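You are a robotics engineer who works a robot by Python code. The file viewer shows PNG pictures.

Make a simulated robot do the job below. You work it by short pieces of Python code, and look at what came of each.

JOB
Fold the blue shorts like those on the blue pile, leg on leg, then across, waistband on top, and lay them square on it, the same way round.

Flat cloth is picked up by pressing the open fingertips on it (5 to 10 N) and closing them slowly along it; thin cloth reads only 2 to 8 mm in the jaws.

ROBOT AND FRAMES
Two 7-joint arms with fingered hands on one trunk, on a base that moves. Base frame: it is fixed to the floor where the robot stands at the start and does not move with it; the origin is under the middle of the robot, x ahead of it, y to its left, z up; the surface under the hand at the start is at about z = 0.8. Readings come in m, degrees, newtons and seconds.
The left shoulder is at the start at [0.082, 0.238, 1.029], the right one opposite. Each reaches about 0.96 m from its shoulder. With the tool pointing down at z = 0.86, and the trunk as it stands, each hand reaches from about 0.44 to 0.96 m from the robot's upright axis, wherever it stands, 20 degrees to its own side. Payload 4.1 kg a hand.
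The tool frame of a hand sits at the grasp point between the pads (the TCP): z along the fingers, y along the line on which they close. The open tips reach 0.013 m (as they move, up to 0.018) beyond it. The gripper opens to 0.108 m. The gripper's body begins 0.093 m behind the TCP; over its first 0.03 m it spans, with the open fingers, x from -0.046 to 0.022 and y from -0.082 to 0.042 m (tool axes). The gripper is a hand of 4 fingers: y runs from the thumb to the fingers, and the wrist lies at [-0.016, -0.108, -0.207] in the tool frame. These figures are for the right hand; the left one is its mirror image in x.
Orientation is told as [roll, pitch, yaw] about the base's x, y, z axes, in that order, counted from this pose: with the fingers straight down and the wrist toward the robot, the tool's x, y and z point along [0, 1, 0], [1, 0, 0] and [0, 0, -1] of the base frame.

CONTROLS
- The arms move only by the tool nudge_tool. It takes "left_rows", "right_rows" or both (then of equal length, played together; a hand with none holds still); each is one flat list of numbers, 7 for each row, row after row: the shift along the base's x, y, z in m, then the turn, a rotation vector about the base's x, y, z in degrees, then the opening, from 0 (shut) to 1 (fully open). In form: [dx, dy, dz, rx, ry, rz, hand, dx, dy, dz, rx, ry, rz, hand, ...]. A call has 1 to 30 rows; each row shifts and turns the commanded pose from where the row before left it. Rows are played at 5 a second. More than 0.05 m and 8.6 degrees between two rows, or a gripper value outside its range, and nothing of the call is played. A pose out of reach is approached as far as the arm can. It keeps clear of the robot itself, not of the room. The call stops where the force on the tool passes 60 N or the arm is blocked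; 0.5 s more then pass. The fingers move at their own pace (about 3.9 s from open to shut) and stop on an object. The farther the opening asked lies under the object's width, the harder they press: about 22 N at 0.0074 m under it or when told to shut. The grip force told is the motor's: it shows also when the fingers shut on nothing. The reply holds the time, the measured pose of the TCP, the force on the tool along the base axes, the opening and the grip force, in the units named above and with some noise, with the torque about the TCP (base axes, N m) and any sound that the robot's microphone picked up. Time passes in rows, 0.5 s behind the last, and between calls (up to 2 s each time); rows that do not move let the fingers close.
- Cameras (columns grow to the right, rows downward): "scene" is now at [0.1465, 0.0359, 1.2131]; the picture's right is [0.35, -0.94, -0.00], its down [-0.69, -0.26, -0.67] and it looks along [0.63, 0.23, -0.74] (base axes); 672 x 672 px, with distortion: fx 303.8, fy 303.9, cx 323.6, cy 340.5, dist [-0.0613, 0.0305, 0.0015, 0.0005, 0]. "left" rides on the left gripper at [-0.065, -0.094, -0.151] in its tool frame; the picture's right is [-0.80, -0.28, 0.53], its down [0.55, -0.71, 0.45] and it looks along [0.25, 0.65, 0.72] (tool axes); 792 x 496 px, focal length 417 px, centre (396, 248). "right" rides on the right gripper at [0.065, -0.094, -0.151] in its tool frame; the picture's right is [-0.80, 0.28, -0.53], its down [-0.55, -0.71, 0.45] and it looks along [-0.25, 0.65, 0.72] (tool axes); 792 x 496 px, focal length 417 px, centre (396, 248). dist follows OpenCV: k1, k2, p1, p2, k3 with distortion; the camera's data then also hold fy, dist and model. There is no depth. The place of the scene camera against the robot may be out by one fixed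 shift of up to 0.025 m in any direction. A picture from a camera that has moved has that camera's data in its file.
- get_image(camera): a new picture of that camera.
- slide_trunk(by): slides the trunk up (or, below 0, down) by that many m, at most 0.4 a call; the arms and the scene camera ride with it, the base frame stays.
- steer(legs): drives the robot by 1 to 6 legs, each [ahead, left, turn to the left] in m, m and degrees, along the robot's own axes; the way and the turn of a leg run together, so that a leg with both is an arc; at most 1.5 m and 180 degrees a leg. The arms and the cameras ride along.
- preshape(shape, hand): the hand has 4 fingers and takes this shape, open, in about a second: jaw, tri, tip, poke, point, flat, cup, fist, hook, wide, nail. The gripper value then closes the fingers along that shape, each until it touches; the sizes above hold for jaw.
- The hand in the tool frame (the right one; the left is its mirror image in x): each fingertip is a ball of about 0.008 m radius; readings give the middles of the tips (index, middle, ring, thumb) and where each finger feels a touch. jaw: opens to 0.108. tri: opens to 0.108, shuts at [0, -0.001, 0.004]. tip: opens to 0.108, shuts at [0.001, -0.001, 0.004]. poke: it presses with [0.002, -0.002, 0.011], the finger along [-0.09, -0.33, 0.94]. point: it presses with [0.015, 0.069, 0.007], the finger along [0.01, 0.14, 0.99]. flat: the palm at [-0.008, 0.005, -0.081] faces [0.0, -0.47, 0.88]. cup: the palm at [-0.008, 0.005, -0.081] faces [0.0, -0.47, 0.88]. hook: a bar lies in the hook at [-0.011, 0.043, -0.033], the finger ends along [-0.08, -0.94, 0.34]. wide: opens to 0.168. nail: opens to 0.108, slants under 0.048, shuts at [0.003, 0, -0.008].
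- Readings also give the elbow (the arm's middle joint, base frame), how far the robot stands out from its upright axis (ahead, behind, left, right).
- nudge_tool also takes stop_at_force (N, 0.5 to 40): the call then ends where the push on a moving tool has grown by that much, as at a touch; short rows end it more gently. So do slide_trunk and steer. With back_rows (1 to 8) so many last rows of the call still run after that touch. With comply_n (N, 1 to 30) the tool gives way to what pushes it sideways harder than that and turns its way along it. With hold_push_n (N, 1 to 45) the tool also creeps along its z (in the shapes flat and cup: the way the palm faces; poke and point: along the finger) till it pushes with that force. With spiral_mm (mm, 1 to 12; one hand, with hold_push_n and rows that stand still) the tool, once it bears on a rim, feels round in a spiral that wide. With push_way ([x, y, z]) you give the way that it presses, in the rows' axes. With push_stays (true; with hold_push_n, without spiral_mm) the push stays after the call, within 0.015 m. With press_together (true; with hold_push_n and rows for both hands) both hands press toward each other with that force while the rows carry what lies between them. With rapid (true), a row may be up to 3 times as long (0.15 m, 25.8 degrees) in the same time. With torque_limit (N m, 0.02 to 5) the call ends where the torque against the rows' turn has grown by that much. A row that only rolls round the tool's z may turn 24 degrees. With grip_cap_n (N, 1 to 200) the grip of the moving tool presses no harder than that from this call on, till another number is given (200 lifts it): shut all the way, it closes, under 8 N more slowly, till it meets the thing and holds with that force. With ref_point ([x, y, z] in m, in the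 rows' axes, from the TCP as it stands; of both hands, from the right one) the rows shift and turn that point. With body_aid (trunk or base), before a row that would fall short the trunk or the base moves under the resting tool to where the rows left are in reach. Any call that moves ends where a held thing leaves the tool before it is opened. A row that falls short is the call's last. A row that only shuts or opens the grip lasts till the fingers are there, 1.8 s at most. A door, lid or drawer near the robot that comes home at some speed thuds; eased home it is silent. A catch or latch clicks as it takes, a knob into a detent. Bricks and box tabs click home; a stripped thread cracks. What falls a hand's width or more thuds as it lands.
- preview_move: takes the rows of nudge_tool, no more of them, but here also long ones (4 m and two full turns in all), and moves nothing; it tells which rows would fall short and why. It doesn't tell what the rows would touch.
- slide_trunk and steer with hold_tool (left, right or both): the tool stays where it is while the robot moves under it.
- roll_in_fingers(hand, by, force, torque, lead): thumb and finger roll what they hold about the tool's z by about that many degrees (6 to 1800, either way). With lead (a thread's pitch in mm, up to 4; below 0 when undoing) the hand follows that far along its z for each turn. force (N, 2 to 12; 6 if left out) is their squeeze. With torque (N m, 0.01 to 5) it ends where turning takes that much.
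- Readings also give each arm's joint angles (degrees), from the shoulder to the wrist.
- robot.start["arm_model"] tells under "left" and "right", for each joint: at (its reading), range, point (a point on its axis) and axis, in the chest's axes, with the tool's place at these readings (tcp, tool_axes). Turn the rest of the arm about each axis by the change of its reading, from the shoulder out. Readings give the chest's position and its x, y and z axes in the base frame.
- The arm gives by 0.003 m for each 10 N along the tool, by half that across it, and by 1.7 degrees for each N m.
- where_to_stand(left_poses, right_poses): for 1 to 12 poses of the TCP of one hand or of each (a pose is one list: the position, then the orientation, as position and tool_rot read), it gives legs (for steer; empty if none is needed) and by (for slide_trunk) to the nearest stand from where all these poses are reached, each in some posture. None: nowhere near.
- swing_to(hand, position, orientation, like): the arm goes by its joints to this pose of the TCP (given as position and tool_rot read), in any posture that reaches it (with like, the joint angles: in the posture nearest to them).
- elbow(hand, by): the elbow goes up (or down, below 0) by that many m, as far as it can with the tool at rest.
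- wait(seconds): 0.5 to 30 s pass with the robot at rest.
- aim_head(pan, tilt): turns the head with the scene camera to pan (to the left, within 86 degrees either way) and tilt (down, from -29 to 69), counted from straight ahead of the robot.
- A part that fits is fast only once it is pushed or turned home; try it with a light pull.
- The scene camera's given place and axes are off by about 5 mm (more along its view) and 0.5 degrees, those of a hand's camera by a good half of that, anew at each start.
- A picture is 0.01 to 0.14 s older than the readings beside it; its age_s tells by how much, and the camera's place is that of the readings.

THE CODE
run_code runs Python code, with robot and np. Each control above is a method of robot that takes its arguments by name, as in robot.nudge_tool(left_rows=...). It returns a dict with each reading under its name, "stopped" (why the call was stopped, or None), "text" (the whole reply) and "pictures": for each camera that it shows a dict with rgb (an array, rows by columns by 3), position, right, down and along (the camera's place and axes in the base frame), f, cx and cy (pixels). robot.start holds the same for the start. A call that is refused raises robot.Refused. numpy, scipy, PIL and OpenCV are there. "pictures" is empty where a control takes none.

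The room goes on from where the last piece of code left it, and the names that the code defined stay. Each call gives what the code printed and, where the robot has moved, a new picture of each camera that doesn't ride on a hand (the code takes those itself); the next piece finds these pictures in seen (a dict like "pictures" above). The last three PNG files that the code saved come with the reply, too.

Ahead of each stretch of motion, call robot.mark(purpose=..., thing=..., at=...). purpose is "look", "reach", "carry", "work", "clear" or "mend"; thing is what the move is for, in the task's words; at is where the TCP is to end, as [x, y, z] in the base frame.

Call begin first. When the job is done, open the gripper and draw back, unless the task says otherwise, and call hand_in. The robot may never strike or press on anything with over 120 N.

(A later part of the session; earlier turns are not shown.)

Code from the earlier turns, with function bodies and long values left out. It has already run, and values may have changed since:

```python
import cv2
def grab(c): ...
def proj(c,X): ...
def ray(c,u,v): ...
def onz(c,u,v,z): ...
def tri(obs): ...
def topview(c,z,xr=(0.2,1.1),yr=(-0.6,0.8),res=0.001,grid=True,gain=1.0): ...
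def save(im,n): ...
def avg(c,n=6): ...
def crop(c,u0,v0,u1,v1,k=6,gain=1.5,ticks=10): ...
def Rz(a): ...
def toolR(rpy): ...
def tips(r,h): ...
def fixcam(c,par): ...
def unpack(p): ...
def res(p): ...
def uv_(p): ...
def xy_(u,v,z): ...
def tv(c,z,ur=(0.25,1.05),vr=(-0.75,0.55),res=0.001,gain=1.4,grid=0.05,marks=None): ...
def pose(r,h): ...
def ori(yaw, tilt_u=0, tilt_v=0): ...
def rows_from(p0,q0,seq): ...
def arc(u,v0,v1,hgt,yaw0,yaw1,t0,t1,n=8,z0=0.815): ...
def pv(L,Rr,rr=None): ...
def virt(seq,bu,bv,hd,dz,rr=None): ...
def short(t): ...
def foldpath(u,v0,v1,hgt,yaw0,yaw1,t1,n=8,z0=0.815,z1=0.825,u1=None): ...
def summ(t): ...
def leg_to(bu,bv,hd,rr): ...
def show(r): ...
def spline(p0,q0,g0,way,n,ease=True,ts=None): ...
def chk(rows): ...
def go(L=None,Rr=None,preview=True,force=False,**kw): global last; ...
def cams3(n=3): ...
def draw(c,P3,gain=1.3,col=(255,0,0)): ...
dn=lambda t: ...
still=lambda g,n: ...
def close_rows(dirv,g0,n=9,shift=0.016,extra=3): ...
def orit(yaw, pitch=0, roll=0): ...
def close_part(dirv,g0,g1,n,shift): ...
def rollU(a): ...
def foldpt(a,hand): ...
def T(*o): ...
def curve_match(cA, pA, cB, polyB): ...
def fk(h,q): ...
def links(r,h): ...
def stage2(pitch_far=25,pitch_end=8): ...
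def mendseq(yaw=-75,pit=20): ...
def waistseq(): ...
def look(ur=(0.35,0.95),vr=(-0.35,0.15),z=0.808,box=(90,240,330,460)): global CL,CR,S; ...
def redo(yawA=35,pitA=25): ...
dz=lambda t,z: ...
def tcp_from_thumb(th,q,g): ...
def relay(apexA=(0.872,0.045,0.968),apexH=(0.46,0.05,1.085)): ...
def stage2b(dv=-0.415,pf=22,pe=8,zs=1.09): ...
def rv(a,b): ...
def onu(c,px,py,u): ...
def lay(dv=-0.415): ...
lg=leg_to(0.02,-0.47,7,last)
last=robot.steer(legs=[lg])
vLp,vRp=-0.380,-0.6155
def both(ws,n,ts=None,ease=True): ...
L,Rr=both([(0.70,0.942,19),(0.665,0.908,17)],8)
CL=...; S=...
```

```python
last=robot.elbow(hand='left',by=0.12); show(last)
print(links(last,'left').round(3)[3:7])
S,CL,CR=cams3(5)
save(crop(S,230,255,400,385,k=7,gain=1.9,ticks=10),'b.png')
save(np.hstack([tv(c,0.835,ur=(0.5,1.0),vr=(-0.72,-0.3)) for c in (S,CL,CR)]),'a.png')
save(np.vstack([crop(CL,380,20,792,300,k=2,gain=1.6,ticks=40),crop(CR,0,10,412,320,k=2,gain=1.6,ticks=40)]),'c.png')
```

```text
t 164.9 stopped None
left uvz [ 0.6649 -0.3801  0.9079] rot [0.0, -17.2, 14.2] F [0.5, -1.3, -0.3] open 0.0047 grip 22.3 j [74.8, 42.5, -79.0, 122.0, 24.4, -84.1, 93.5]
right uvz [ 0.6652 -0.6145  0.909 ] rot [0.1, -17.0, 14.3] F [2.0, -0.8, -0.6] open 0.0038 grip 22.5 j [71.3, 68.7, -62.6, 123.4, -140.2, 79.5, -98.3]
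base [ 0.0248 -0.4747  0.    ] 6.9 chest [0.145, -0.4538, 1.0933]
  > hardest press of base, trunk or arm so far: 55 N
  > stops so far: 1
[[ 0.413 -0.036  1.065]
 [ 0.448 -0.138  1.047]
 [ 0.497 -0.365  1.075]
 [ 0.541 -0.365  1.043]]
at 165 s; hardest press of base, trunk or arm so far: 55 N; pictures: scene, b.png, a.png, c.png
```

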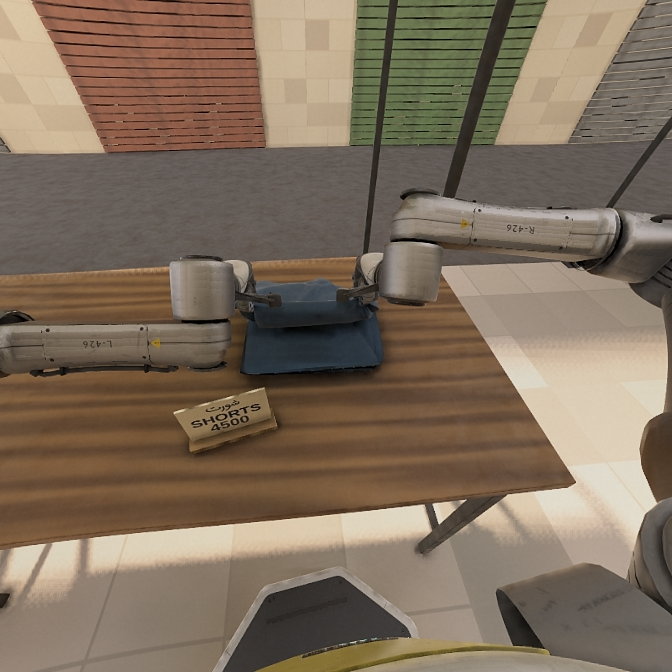

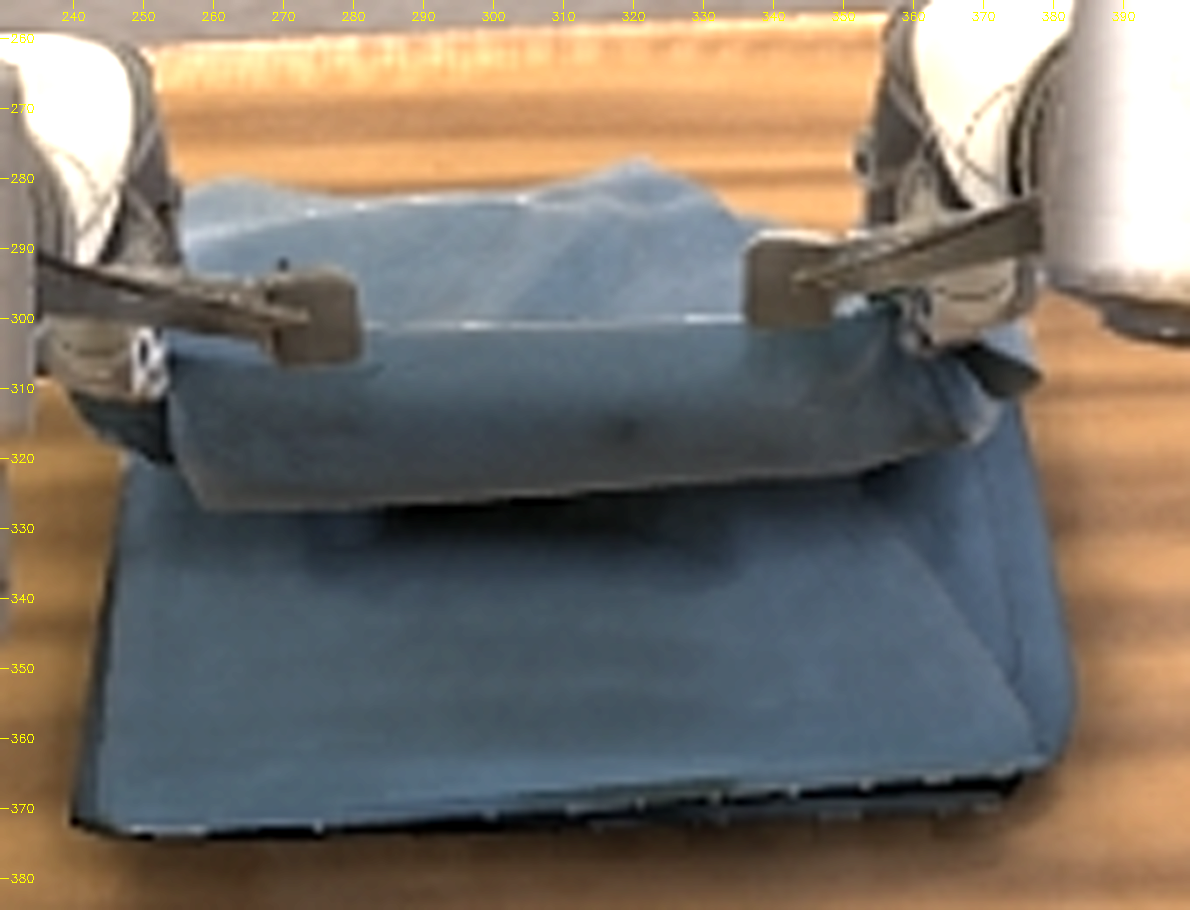

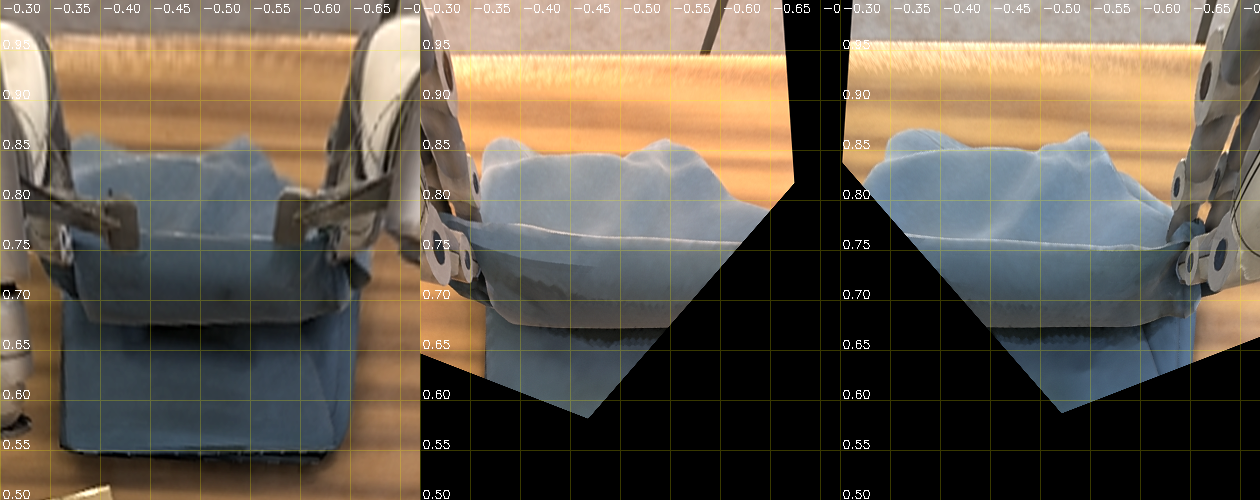

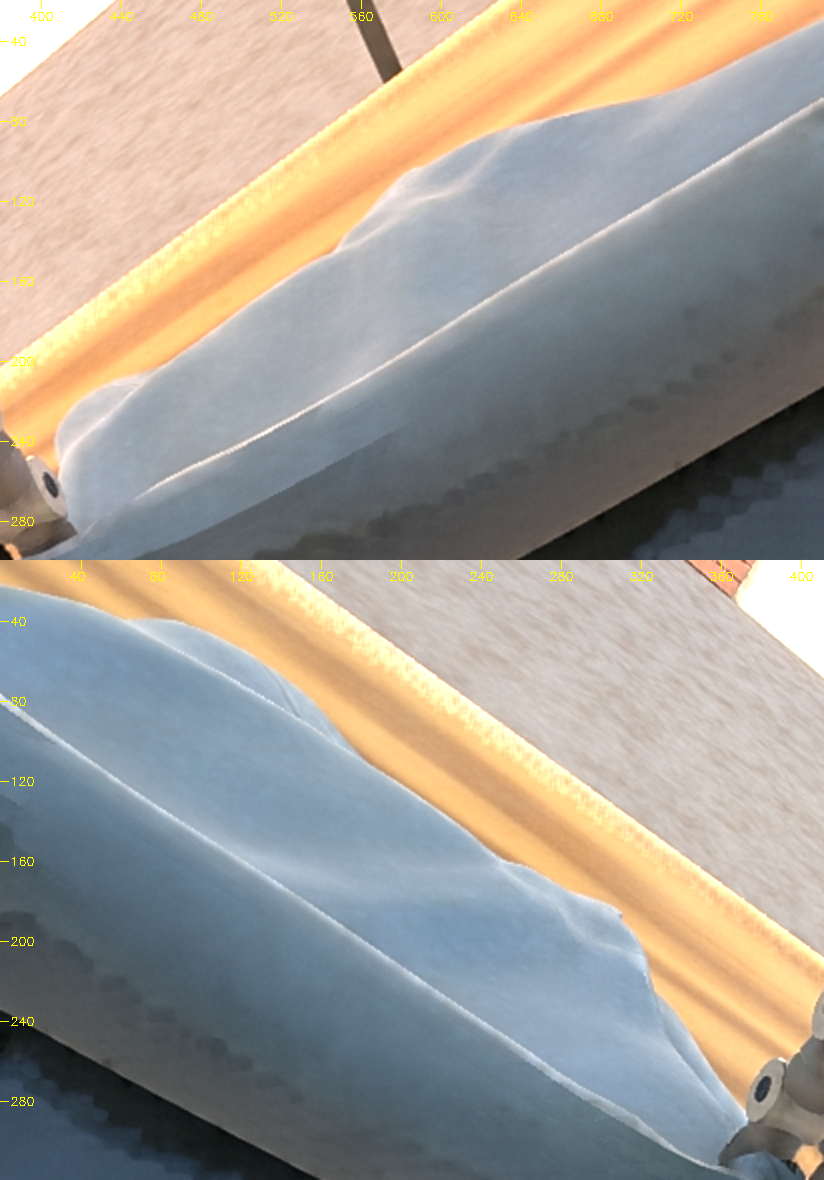

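```python
L,Rr=both([(0.632,0.878,15),(0.607,0.858,13)],8)
if go(L,Rr) is not None:
    print(links(last,'left').round(3)[3:7],links(last,'right').round(3)[3])
    S,CL,CR=cams3(5)
    save(crop(S,230,255,400,385,k=7,gain=1.9,ticks=10),'b.png')
    save(np.hstack([tv(c,0.835,ur=(0.5,1.0),vr=(-0.72,-0.3)) for c in (S,CL,CR)]),'a.png')
    save(np.vstack([draw(CL,[]),draw(CR,[])]),'c.png')
```

```text
{'left_rows': (8, np.float64(0.012), np.float64(0.69)), 'right_rows': (8, np.float64(0.0122), np.float64(0.7))}
preview: every row is in reach
t 167.0 stopped None
left uvz [ 0.6074 -0.3794  0.8596] rot [0.0, -13.1, 14.5] F [3.3, -1.4, 4.0] open 0.0046 grip 22.2 j [70.0, 42.3, -81.9, 128.7, 22.0, -89.0, 97.3]
right uvz [ 0.6075 -0.6159  0.8587] rot [0.2, -13.4, 14.2] F [2.3, 0.8, 1.4] open 0.004 grip 21.9 j [66.5, 68.2, -64.5, 131.1, -143.3, 83.6, -92.3]
base [ 0.0248 -0.4746  0.    ] 6.9 chest [0.1444, -0.4538, 1.0942]
  > left joints allow a turn about the tool's z of: [80.0, -70.0]
  > right joints allow a turn about the tool's z of: [300.0, -50.0]
  > hardest press of base, trunk or arm so far: 55 N
  > stops so far: 1
[[ 0.402 -0.029  1.035]
 [ 0.425 -0.134  1.013]
 [ 0.452 -0.365  1.038]
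 [ 0.494 -0.365  1.003]] [ 0.424 -0.961  1.1  ]
at 167 s; hardest press of base, trunk or arm so far: 55 N; pictures: scene, b.png, a.png, c.png
```

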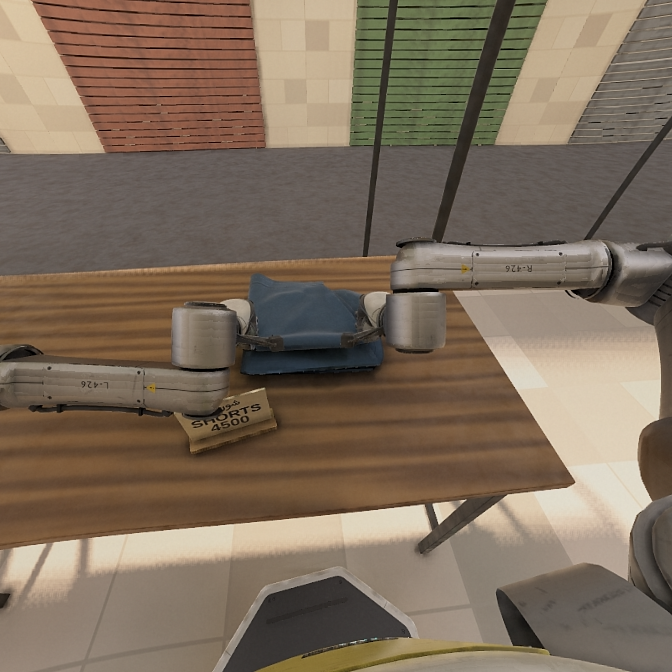

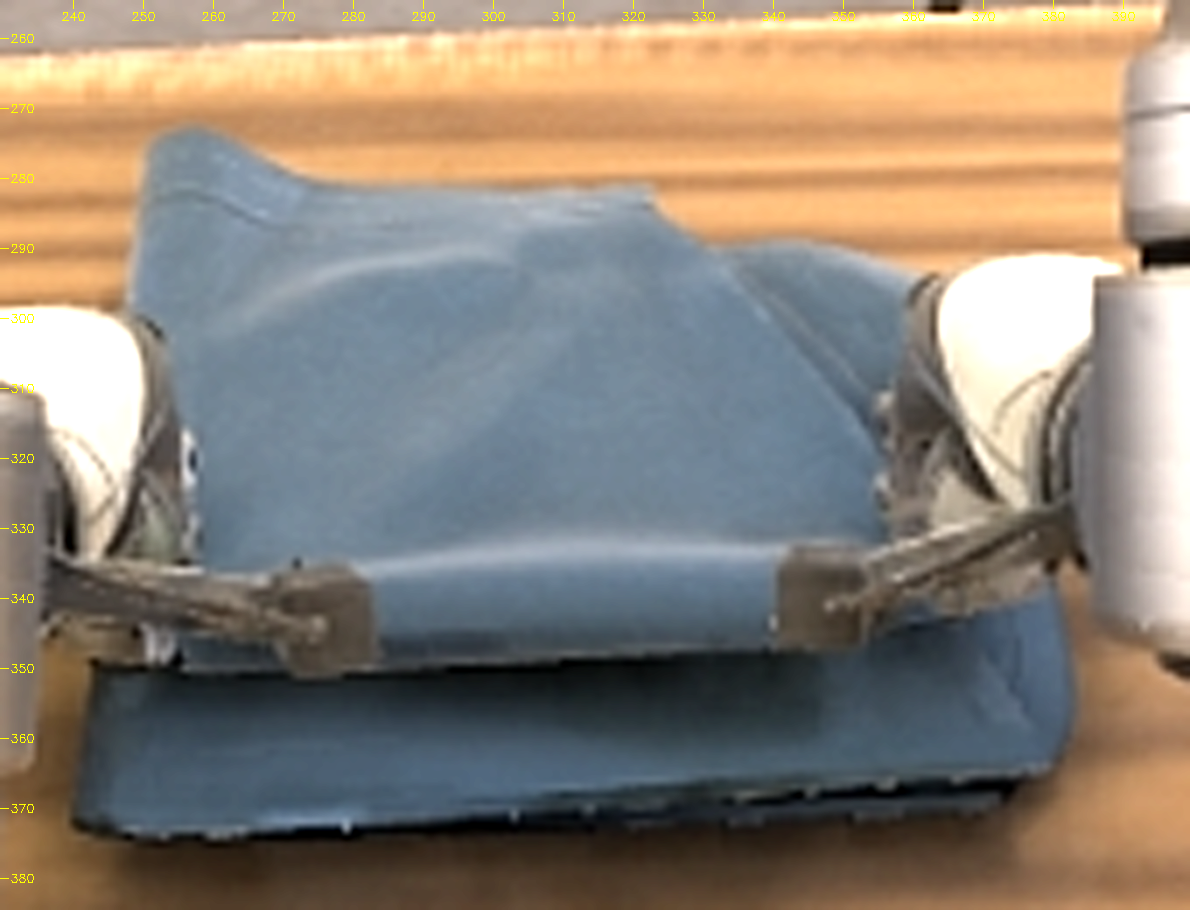

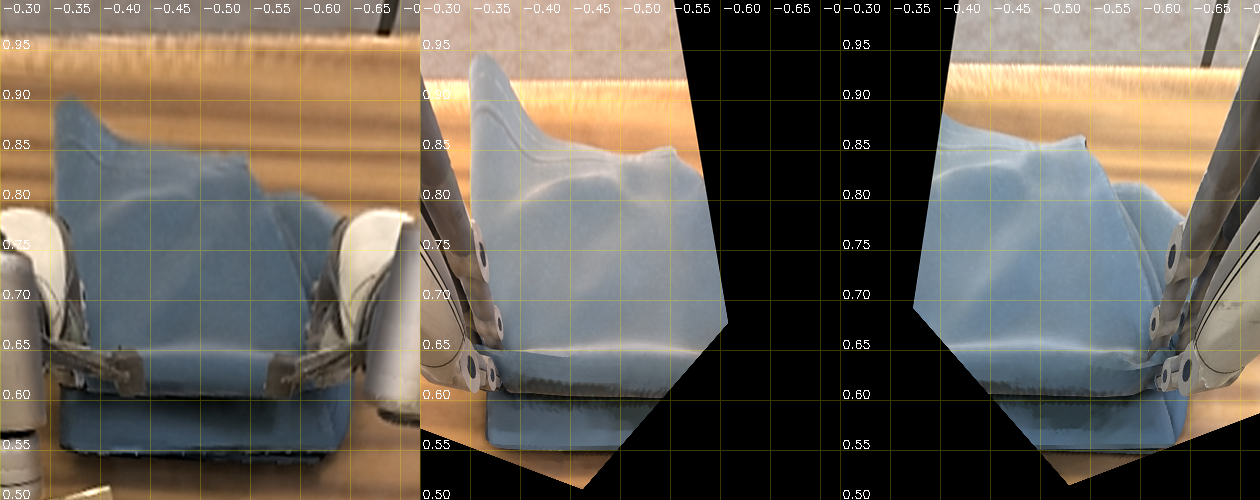

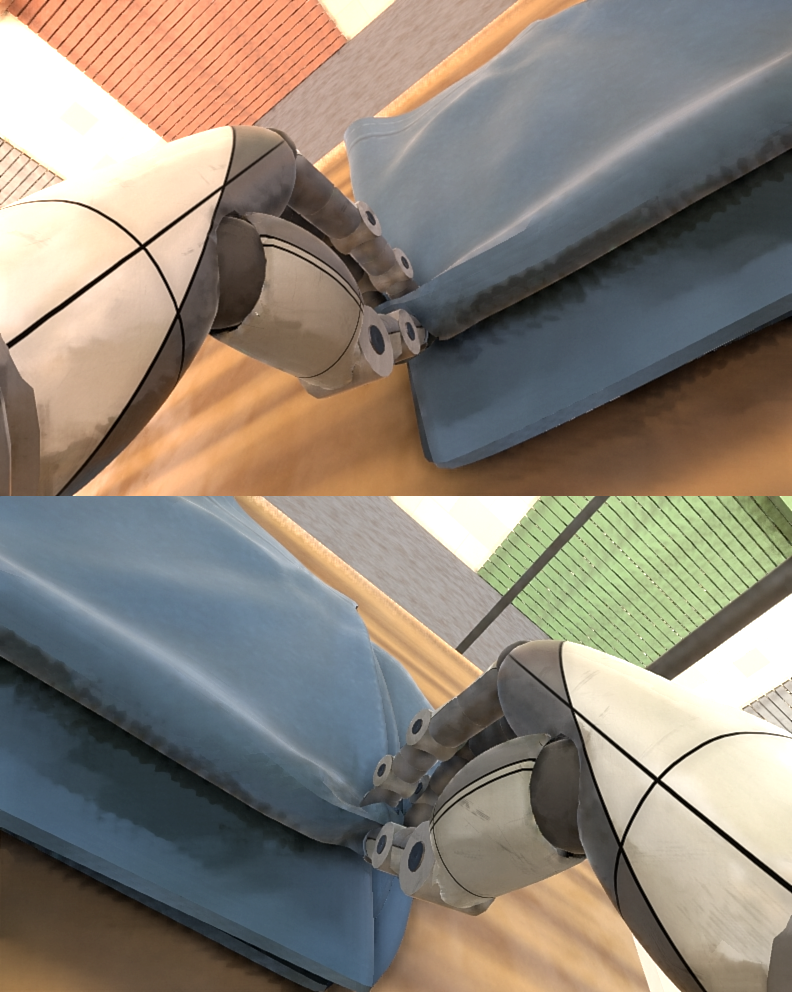

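```python
print('fold corner',T((S,256.5,272.7),(CL,359,118)))
print('outer corner',T((S,322.8,281.5),(CR,356.5,108),(CL,546,19)))
print('hem',T((S,345,288.7),(CR,385,150)))
print('pile NL',T((S,244,372.5),(CL,436,464)),'pile NR',T((S,379,364),(CR,370,486)))
tl=tips(last,'left'); tr=tips(last,'right'); print(uv_(tl).round(4)); print(uv_(tr).round(4))
nearS=[(256,350.5),(283,350),(310,348.7),(340,347.3),(355,345)]
for p in [(460,333),(540,288),(620,243),(700,197)]: print(curve_match(CL,p,S,nearS))
crestS=[(262,336),(283,335),(300,332.5),(315,331.5),(335,332),(350,333)]
for p in [(520,228),(600,172),(700,110)]: print(curve_match(CL,p,S,crestS))
```

```text
fold corner (array([ 0.8638, -0.3803,  0.8607]), [(np.float64(1.8), np.float64(-0.2)), (np.float64(-4.0), np.float64(3.3))])
outer corner (array([ 0.8149, -0.5462,  0.8518]), [(np.float64(0.4), np.float64(1.3)), (np.float64(-0.0), np.float64(3.8)), (np.float64(-7.2), np.float64(-4.2))])
hem (array([ 0.7641, -0.5862,  0.8649]), [(np.float64(-3.4), np.float64(0.9)), (np.float64(10.7), np.float64(4.4))])
pile NL (array([ 0.5626, -0.3645,  0.8239]), [(np.float64(-0.3), np.float64(-0.3)), (np.float64(1.6), np.float64(0.7))]) pile NR (array([ 0.5649, -0.6405,  0.8198]), [(np.float64(0.4), np.float64(-0.5)), (np.float64(-2.8), np.float64(1.2))])
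[[ 0.6189 -0.3866  0.8583]
 [ 0.62   -0.369   0.8573]
 [ 0.6119 -0.3516  0.8597]
 [ 0.6027 -0.3816  0.8577]]
[[ 0.6188 -0.6057  0.8562]
 [ 0.618  -0.6258  0.8574]
 [ 0.6113 -0.6432  0.8591]
 [ 0.6034 -0.6132  0.8554]]
(array([ 0.5918, -0.4026,  0.853 ]), np.float64(0.0))
(array([ 0.6017, -0.4387,  0.84  ]), np.float64(0.0))
(array([ 0.5998, -0.4742,  0.841 ]), np.float64(0.0))
(array([ 0.6009, -0.5072,  0.839 ]), np.float64(0.0))
(array([ 0.6845, -0.4468,  0.8   ]), np.float64(0.9))
(array([ 0.688 , -0.5036,  0.8   ]), np.float64(1.1))
(array([ 0.6856, -0.5633,  0.8005]), np.float64(0.0))
at 167 s; hardest press of base, trunk or arm so far: 55 N; pictures: none, as the robot has not moved
```

```python
print(pose(last,'left'), pose(last,'right'))
print(last['text'])
```

```text
(array([ 0.6823, -0.2176,  0.8596]), Rotation.from_matrix(array([[ 9.42952535e-01, -2.50380004e-01, -2.19431928e-01],
                            [ 2.43864107e-01,  9.68147640e-01, -5.67489553e-02],
                            [ 2.26651307e-01,  3.46944695e-18,  9.73975967e-01]]))) (array([ 0.7408, -0.4468,  0.8587]), Rotation.from_matrix(array([[ 0.94305305, -0.24609013, -0.22380928],
                            [ 0.23862911,  0.969241  , -0.06023312],
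                            [ 0.2317479 ,  0.00339562,  0.97276995]])))
time_s: 167.0
left_position: [0.6823, -0.2176, 0.8596]
left_tool_rot: [0.0, -13.1, 14.5]
left_wrist_force: [3.3, -1.4, 4.0]
left_torque: [0.15, 0.32, -0.03]
left_opening: 0.0046
left_finger_force: 22.2
left_shape: jaw
left_fingertips: [[-0.0073, 0.0109, 0.0039], [0.0103, 0.0118, 0.0051], [0.0278, 0.0045, 0.0009], [-0.0022, -0.005, 0.0008]]
left_joint angles: [70.0, 42.3, -81.9, 128.7, 22.0, -89.0, 97.3]
left_elbow: [0.395, 0.073, 1.034]
right_position: [0.7408, -0.4468, 0.8587]
right_tool_rot: [0.2, -13.4, 14.2]
right_wrist_force: [2.3, 0.8, 1.4]
right_torque: [0.21, 0.04, 0.01]
right_opening: 0.004
right_finger_force: 21.9
right_shape: jaw
right_fingertips: [[0.0102, 0.0104, 0.0051], [-0.0099, 0.0099, 0.0037], [-0.0273, 0.0038, 0.0004], [0.0027, -0.0048, 0.0023]]
right_joint angles: [66.5, 68.2, -64.5, 131.1, -143.3, 83.6, -92.3]
right_elbow: [0.647, -0.825, 1.101]
left joints allow a turn about the tool's z of: [80.0, -70.0]
right joints allow a turn about the tool's z of: [300.0, -50.0]
trunk travel left (down, up): [-0.601, 0.339]
robot x, y, heading: [0.1413, -0.4538, 21.2]
stands out: [0.64, 0.29, 0.47, 0.6]
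chest position: [0.1444, -0.4538, 1.0942]
chest axes: [[0.9311, 0.3649, -0.0039], [-0.3649, 0.9311, 0.0006], [0.0039, 0.0008, 1.0]]
head pan, tilt: [-12.0, 45.0]
hardest press of base, trunk or arm so far: 55 N
stops so far: 1
at 167 s; hardest press of base, trunk or arm so far: 55 N; pictures: none, as the robot has not moved
```

```python
S,CL,CR=cams3()
save(np.vstack([draw(CL,[]),draw(CR,[])]),'a.png')
PILE=[(0.833,-0.359),(0.831,-0.546),(0.776,-0.66),(0.565,-0.640),(0.564,-0.365)]
save(np.hstack([tv(c,0.84,ur=(0.45,0.95),vr=(-0.75,-0.25),marks=[PILE]) for c in (S,CL,CR)]),'b.png')
save(np.clip(cv2.resize(S['rgb'],None,fx=1.6,fy=1.6,interpolation=cv2.INTER_CUBIC)*1.4,0,255).astype(np.uint8),'c.png')
```

```text
at 167 s; hardest press of base, trunk or arm so far: 55 N; pictures: a.png, b.png, c.png
```

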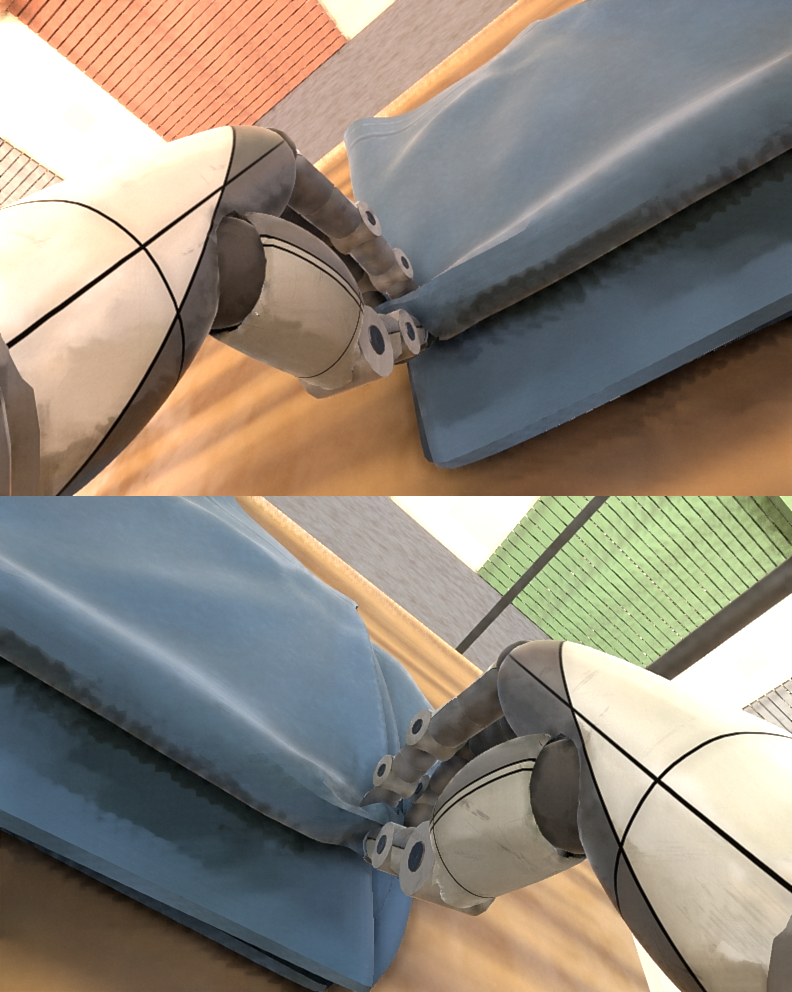

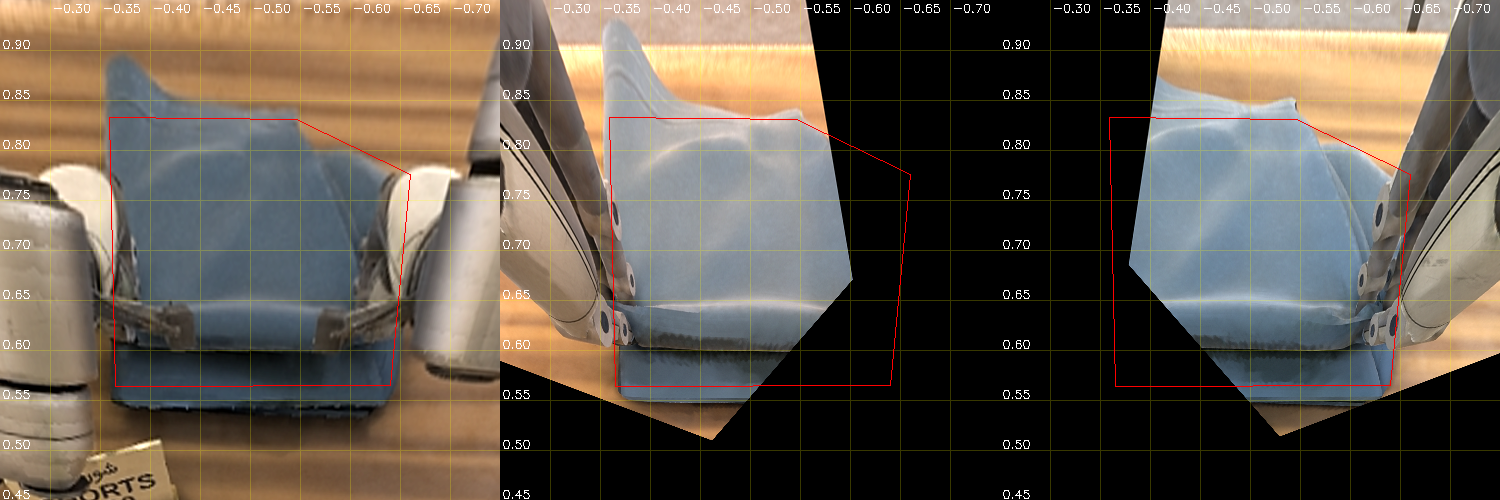

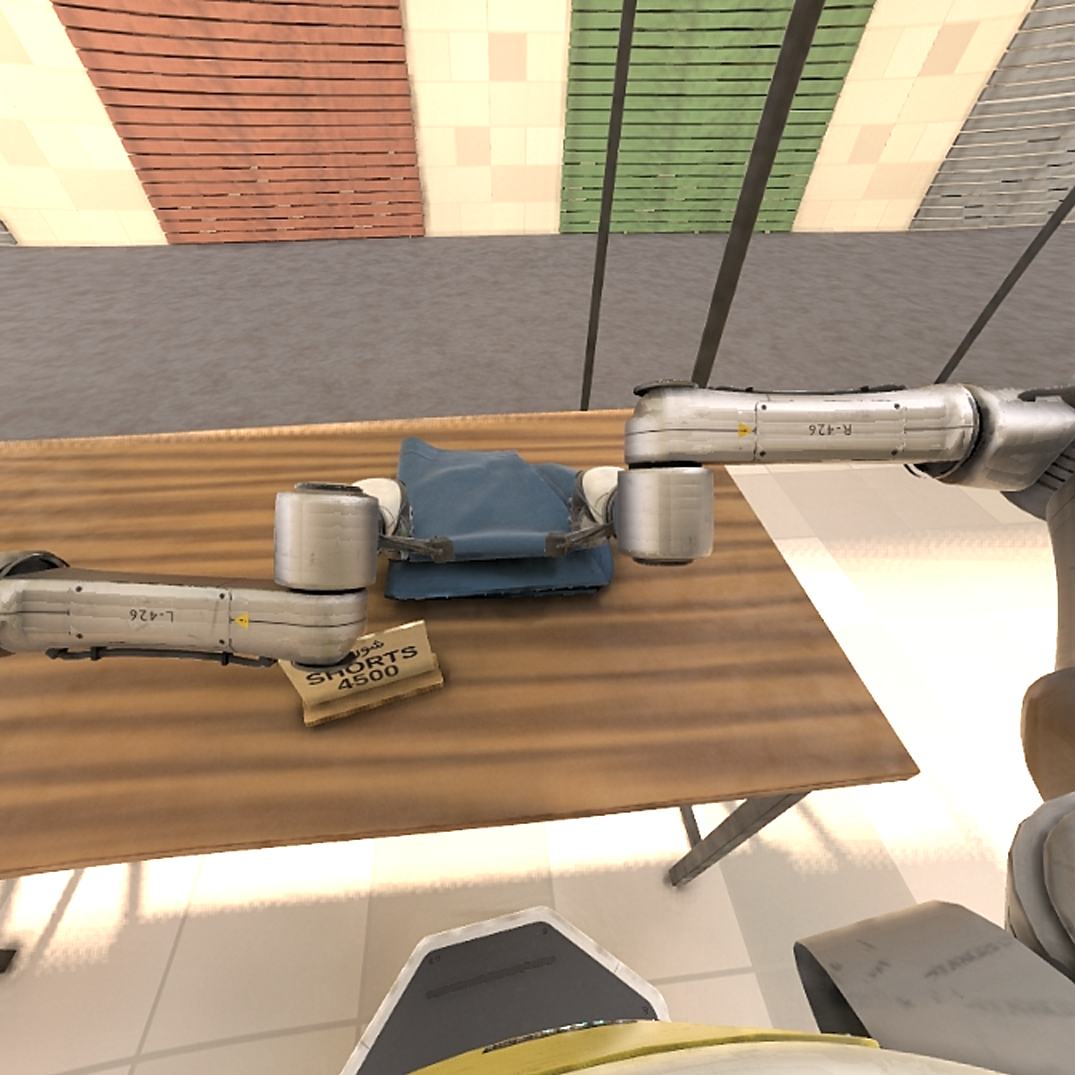

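```python
robot.mark(purpose='carry',thing='blue shorts',at=list(map(float,xy_(0.585,vLp,0.851))))
L,Rr=both([(0.585,0.851,12)],5)
r=go(L,Rr)
print(links(last,'left').round(3))
S,CL,CR=cams3()
save(np.vstack([draw(CL,[]),draw(CR,[])]),'a.png')
save(np.hstack([tv(c,0.84,ur=(0.45,0.95),vr=(-0.75,-0.25),marks=[PILE]) for c in (S,CL,CR)]),'b.png')
save(crop(S,210,250,420,420,k=5,gain=1.7,ticks=20),'c.png')
```

```text
{'left_rows': (5, np.float64(0.0061), np.float64(0.28)), 'right_rows': (5, np.float64(0.006), np.float64(0.36))}
preview: every row is in reach
t 168.5 stopped None
left uvz [ 0.5851 -0.3798  0.8523] rot [-0.1, -12.4, 14.5] F [4.0, -1.1, 4.6] open 0.0046 grip 21.8 j [68.6, 42.1, -82.5, 131.8, 20.8, -91.8, 98.5]
right uvz [ 0.5848 -0.6149  0.8525] rot [0.1, -12.2, 14.2] F [3.4, 0.8, 5.6] open 0.0031 grip 21.9 j [65.9, 67.9, -64.7, 134.1, -143.0, 86.2, -90.4]
base [ 0.0248 -0.4746  0.    ] 6.9 chest [0.1442, -0.4538, 1.0942]
  > left joints allow a turn about the tool's z of: [80.0, -70.0]
  > right joints allow a turn about the tool's z of: [290.0, -60.0]
  > hardest press of base, trunk or arm so far: 55 N
  > stops so far: 1
[[ 0.073 -0.304  1.095]
 [ 0.085 -0.233  1.108]
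 [ 0.174 -0.164  1.086]
 [ 0.399 -0.027  1.026]
 [ 0.416 -0.134  1.005]
 [ 0.432 -0.366  1.033]
 [ 0.474 -0.366  0.997]
 [ 0.583 -0.381  0.855]]
at 169 s; hardest press of base, trunk or arm so far: 55 N; pictures: scene, a.png, b.png, c.png
```

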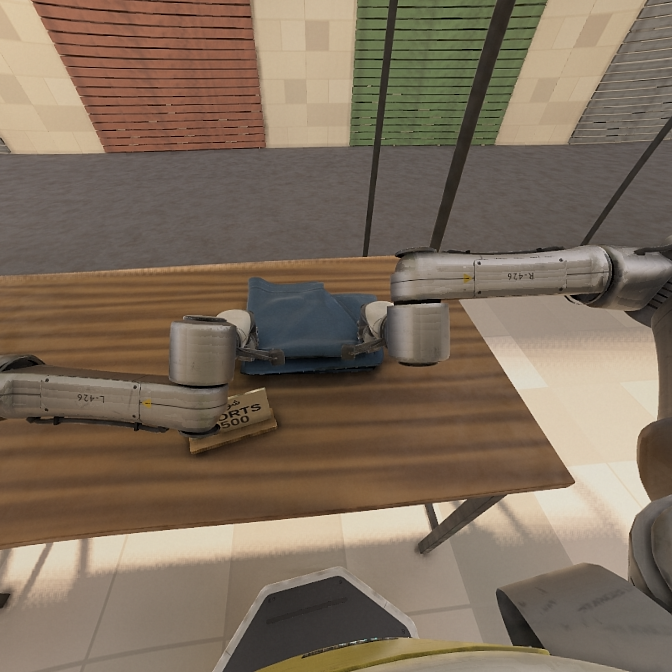

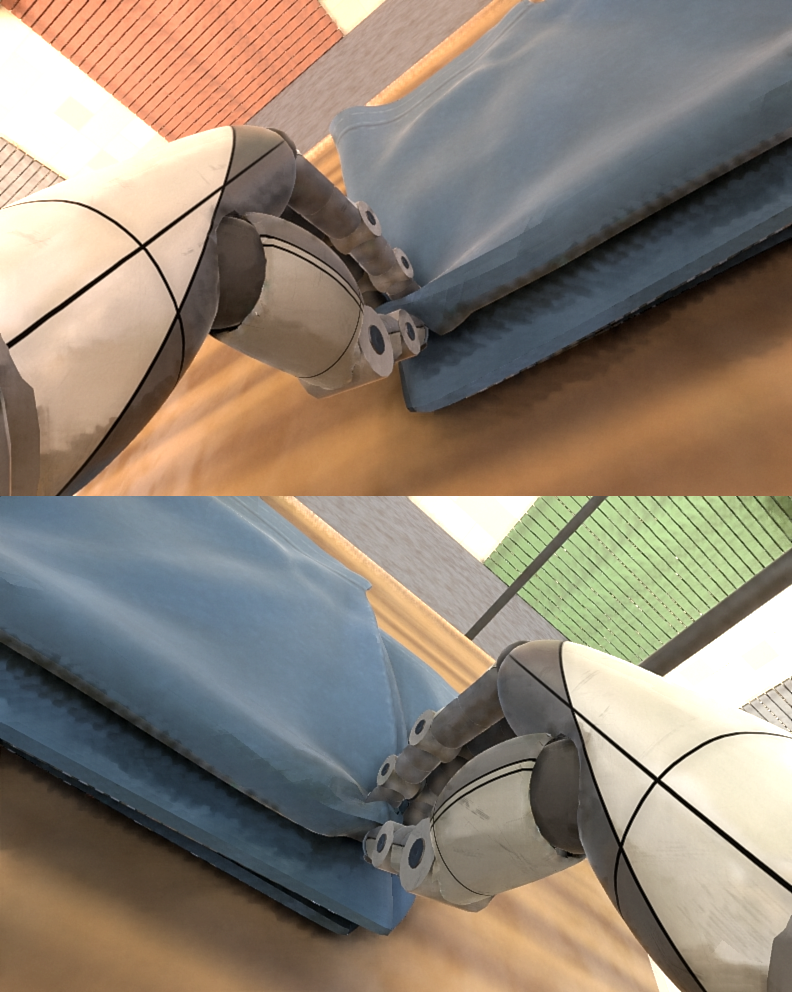

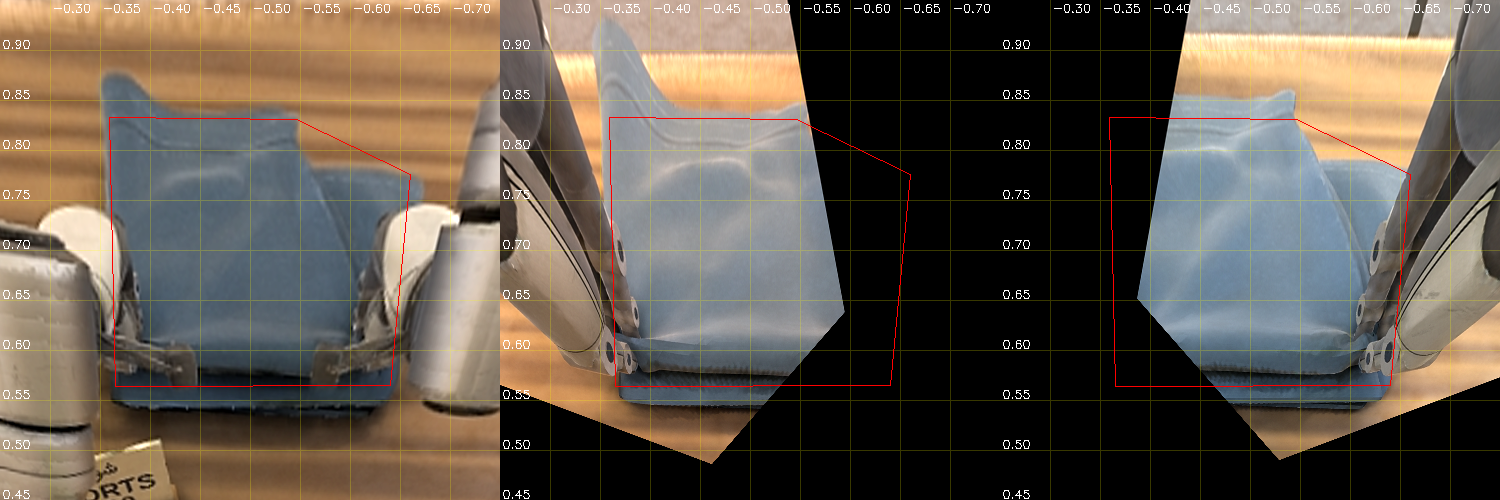

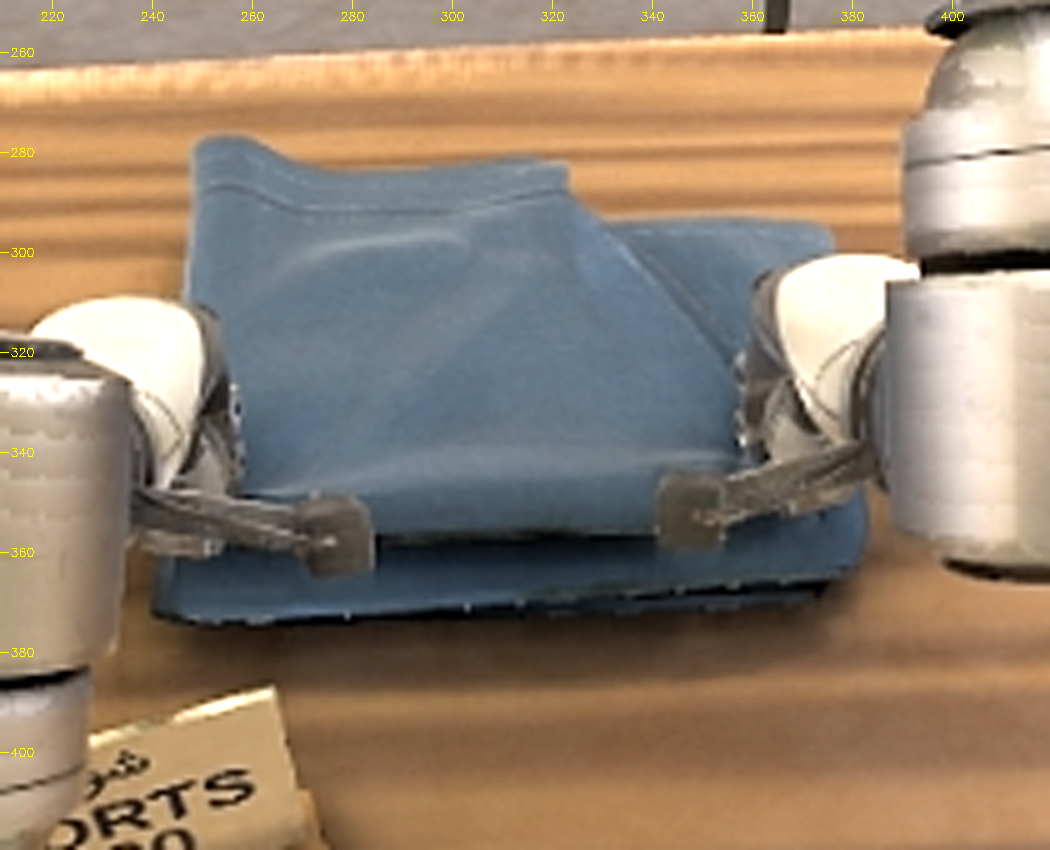

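```python
robot.mark(purpose='clear',thing='blue shorts',at=list(map(float,xy_(0.585,vLp,0.98))))
def rel(v,v2):
    rows=[]
    zs=[0.8515,0.8515,0.852,0.853,0.855,0.858,0.863,0.871,0.882,0.896,0.912,0.929,0.945,0.959,0.970,0.977,0.980]
    gs=[0.08,0.13,0.18,0.23,0.28,0.32,0.35,0.38,0.42,0.46,0.5,0.55,0.6,0.65,0.7,0.7,0.7]
    us=[0.584,0.583,0.582,0.581,0.581,0.581,0.581,0.581,0.581,0.582,0.583,0.584,0.585,0.585,0.585,0.585,0.585]
    for i,(u,z,g) in enumerate(zip(us,zs,gs)):
        s=np.clip((z-0.88)/0.10,0,1)
        rows.append((xy_(u,v+(v2-v)*s,z),orit(0,12),g))
    return rows
r=go(rel(vLp,vLp+0.015),rel(vRp,vRp-0.015))
print(links(last,'left').round(3))
S,CL,CR=cams3()
save(np.vstack([draw(CL,[]),draw(CR,[])]),'a.png')
save(np.hstack([tv(c,0.84,ur=(0.45,0.95),vr=(-0.75,-0.25),marks=[PILE]) for c in (S,CL,CR)]),'b.png')
save(crop(S,210,250,420,420,k=5,gain=1.7,ticks=20),'c.png')
```

```text
{'left_rows': (17, np.float64(0.0172), np.float64(0.45)), 'right_rows': (17, np.float64(0.0172), np.float64(0.24))}
preview: every row is in reach
t 172.9 stopped None
left uvz [ 0.5846 -0.3655  0.9779] rot [0.1, -11.4, 14.0] F [-0.3, -0.3, 0.2] open 0.076 grip 0.1 j [80.0, 48.4, -70.1, 136.8, 42.2, -94.8, 94.8]
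right uvz [ 0.5848 -0.6316  0.9774] rot [-0.4, -11.6, 14.7] F [0.8, 0.1, -0.5] open 0.0776 grip 0.1 j [77.3, 76.4, -56.0, 132.4, -122.3, 86.9, -99.7]
base [ 0.0248 -0.4746  0.    ] 6.9 chest [0.1444, -0.4539, 1.0926]
  > left joints allow a turn about the tool's z of: [260.0, -70.0]
  > right joints allow a turn about the tool's z of: [300.0, -50.0]
  > hardest press of base, trunk or arm so far: 55 N
  > stops so far: 1
[[ 0.073 -0.304  1.093]
 [ 0.086 -0.234  1.11 ]
 [ 0.174 -0.16   1.112]
 [ 0.401 -0.014  1.115]
 [ 0.419 -0.122  1.114]
 [ 0.434 -0.351  1.161]
 [ 0.476 -0.351  1.125]
 [ 0.582 -0.367  0.98 ]]
at 173 s; hardest press of base, trunk or arm so far: 55 N; pictures: scene, a.png, b.png, c.png
```

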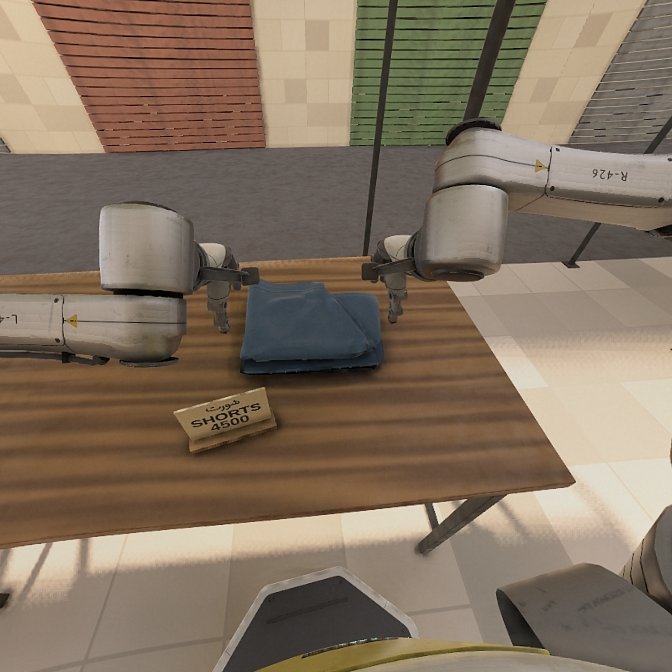

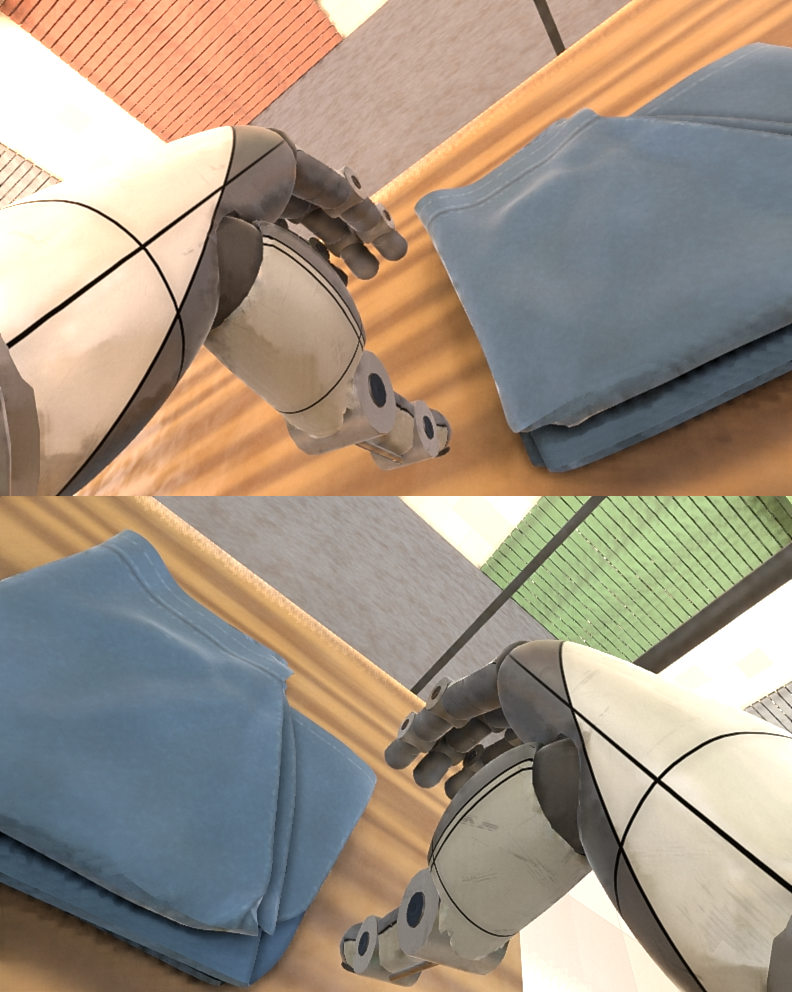

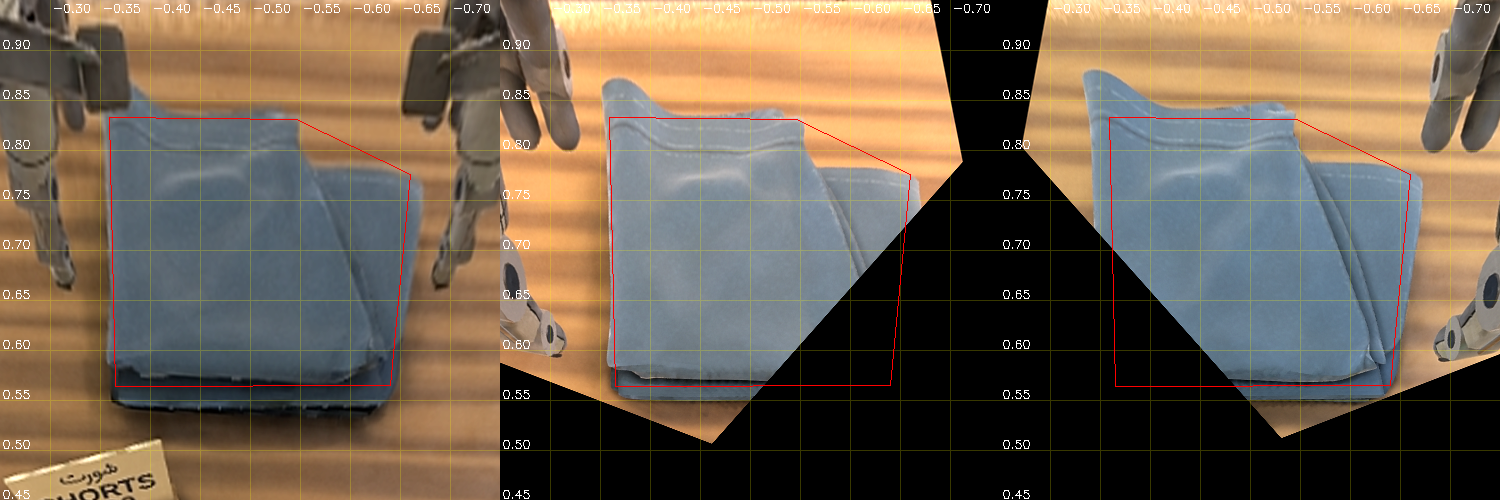

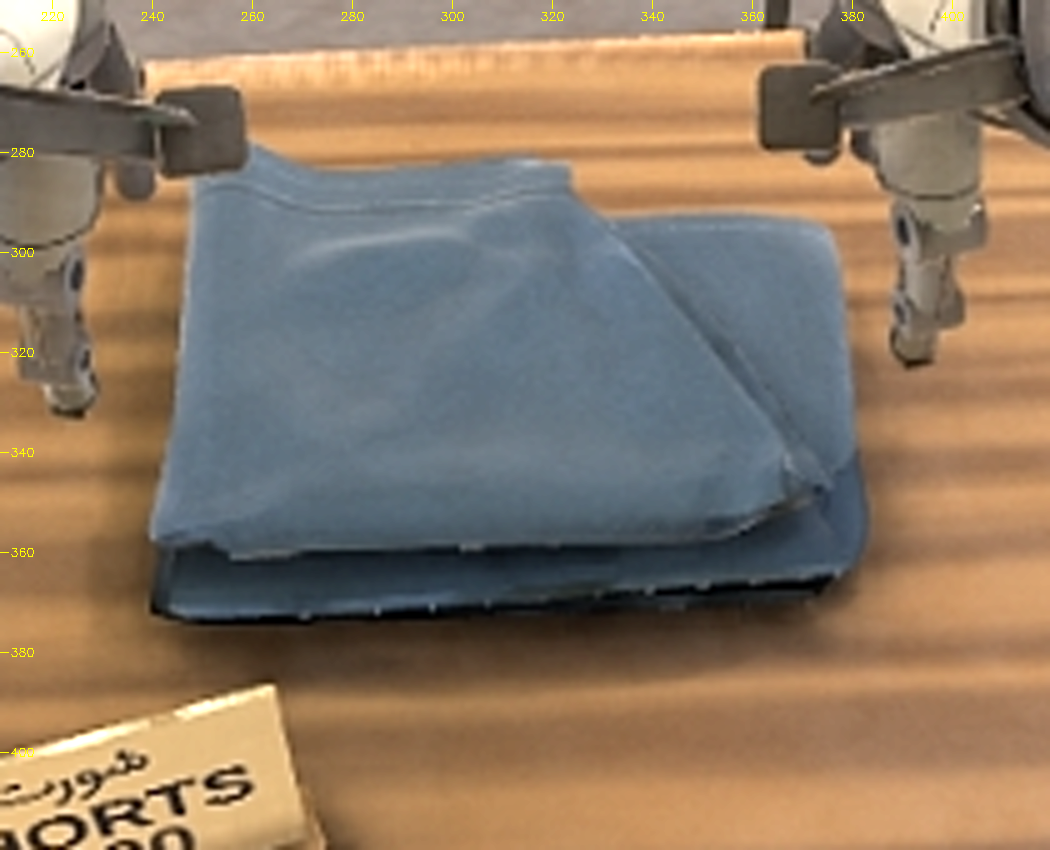

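```python
S,CL,CR=cams3(5)
save(crop(CL,400,30,792,490,k=3,gain=1.2,ticks=20),'a.png')
save(crop(CR,0,20,400,496,k=3,gain=1.2,ticks=20),'b.png')
ims=[]
for z in (0.83,0.845,0.86):
    ims.append(np.hstack([tv(c,z,ur=(0.52,0.90),vr=(-0.72,-0.30),marks=[PILE],gain=g) for c,g in ((S,1.8),(CL,1.1),(CR,1.1))]))
save(np.vstack(ims),'c.png')
```

```text
at 173 s; hardest press of base, trunk or arm so far: 55 N; pictures: a.png, b.png, c.png
```

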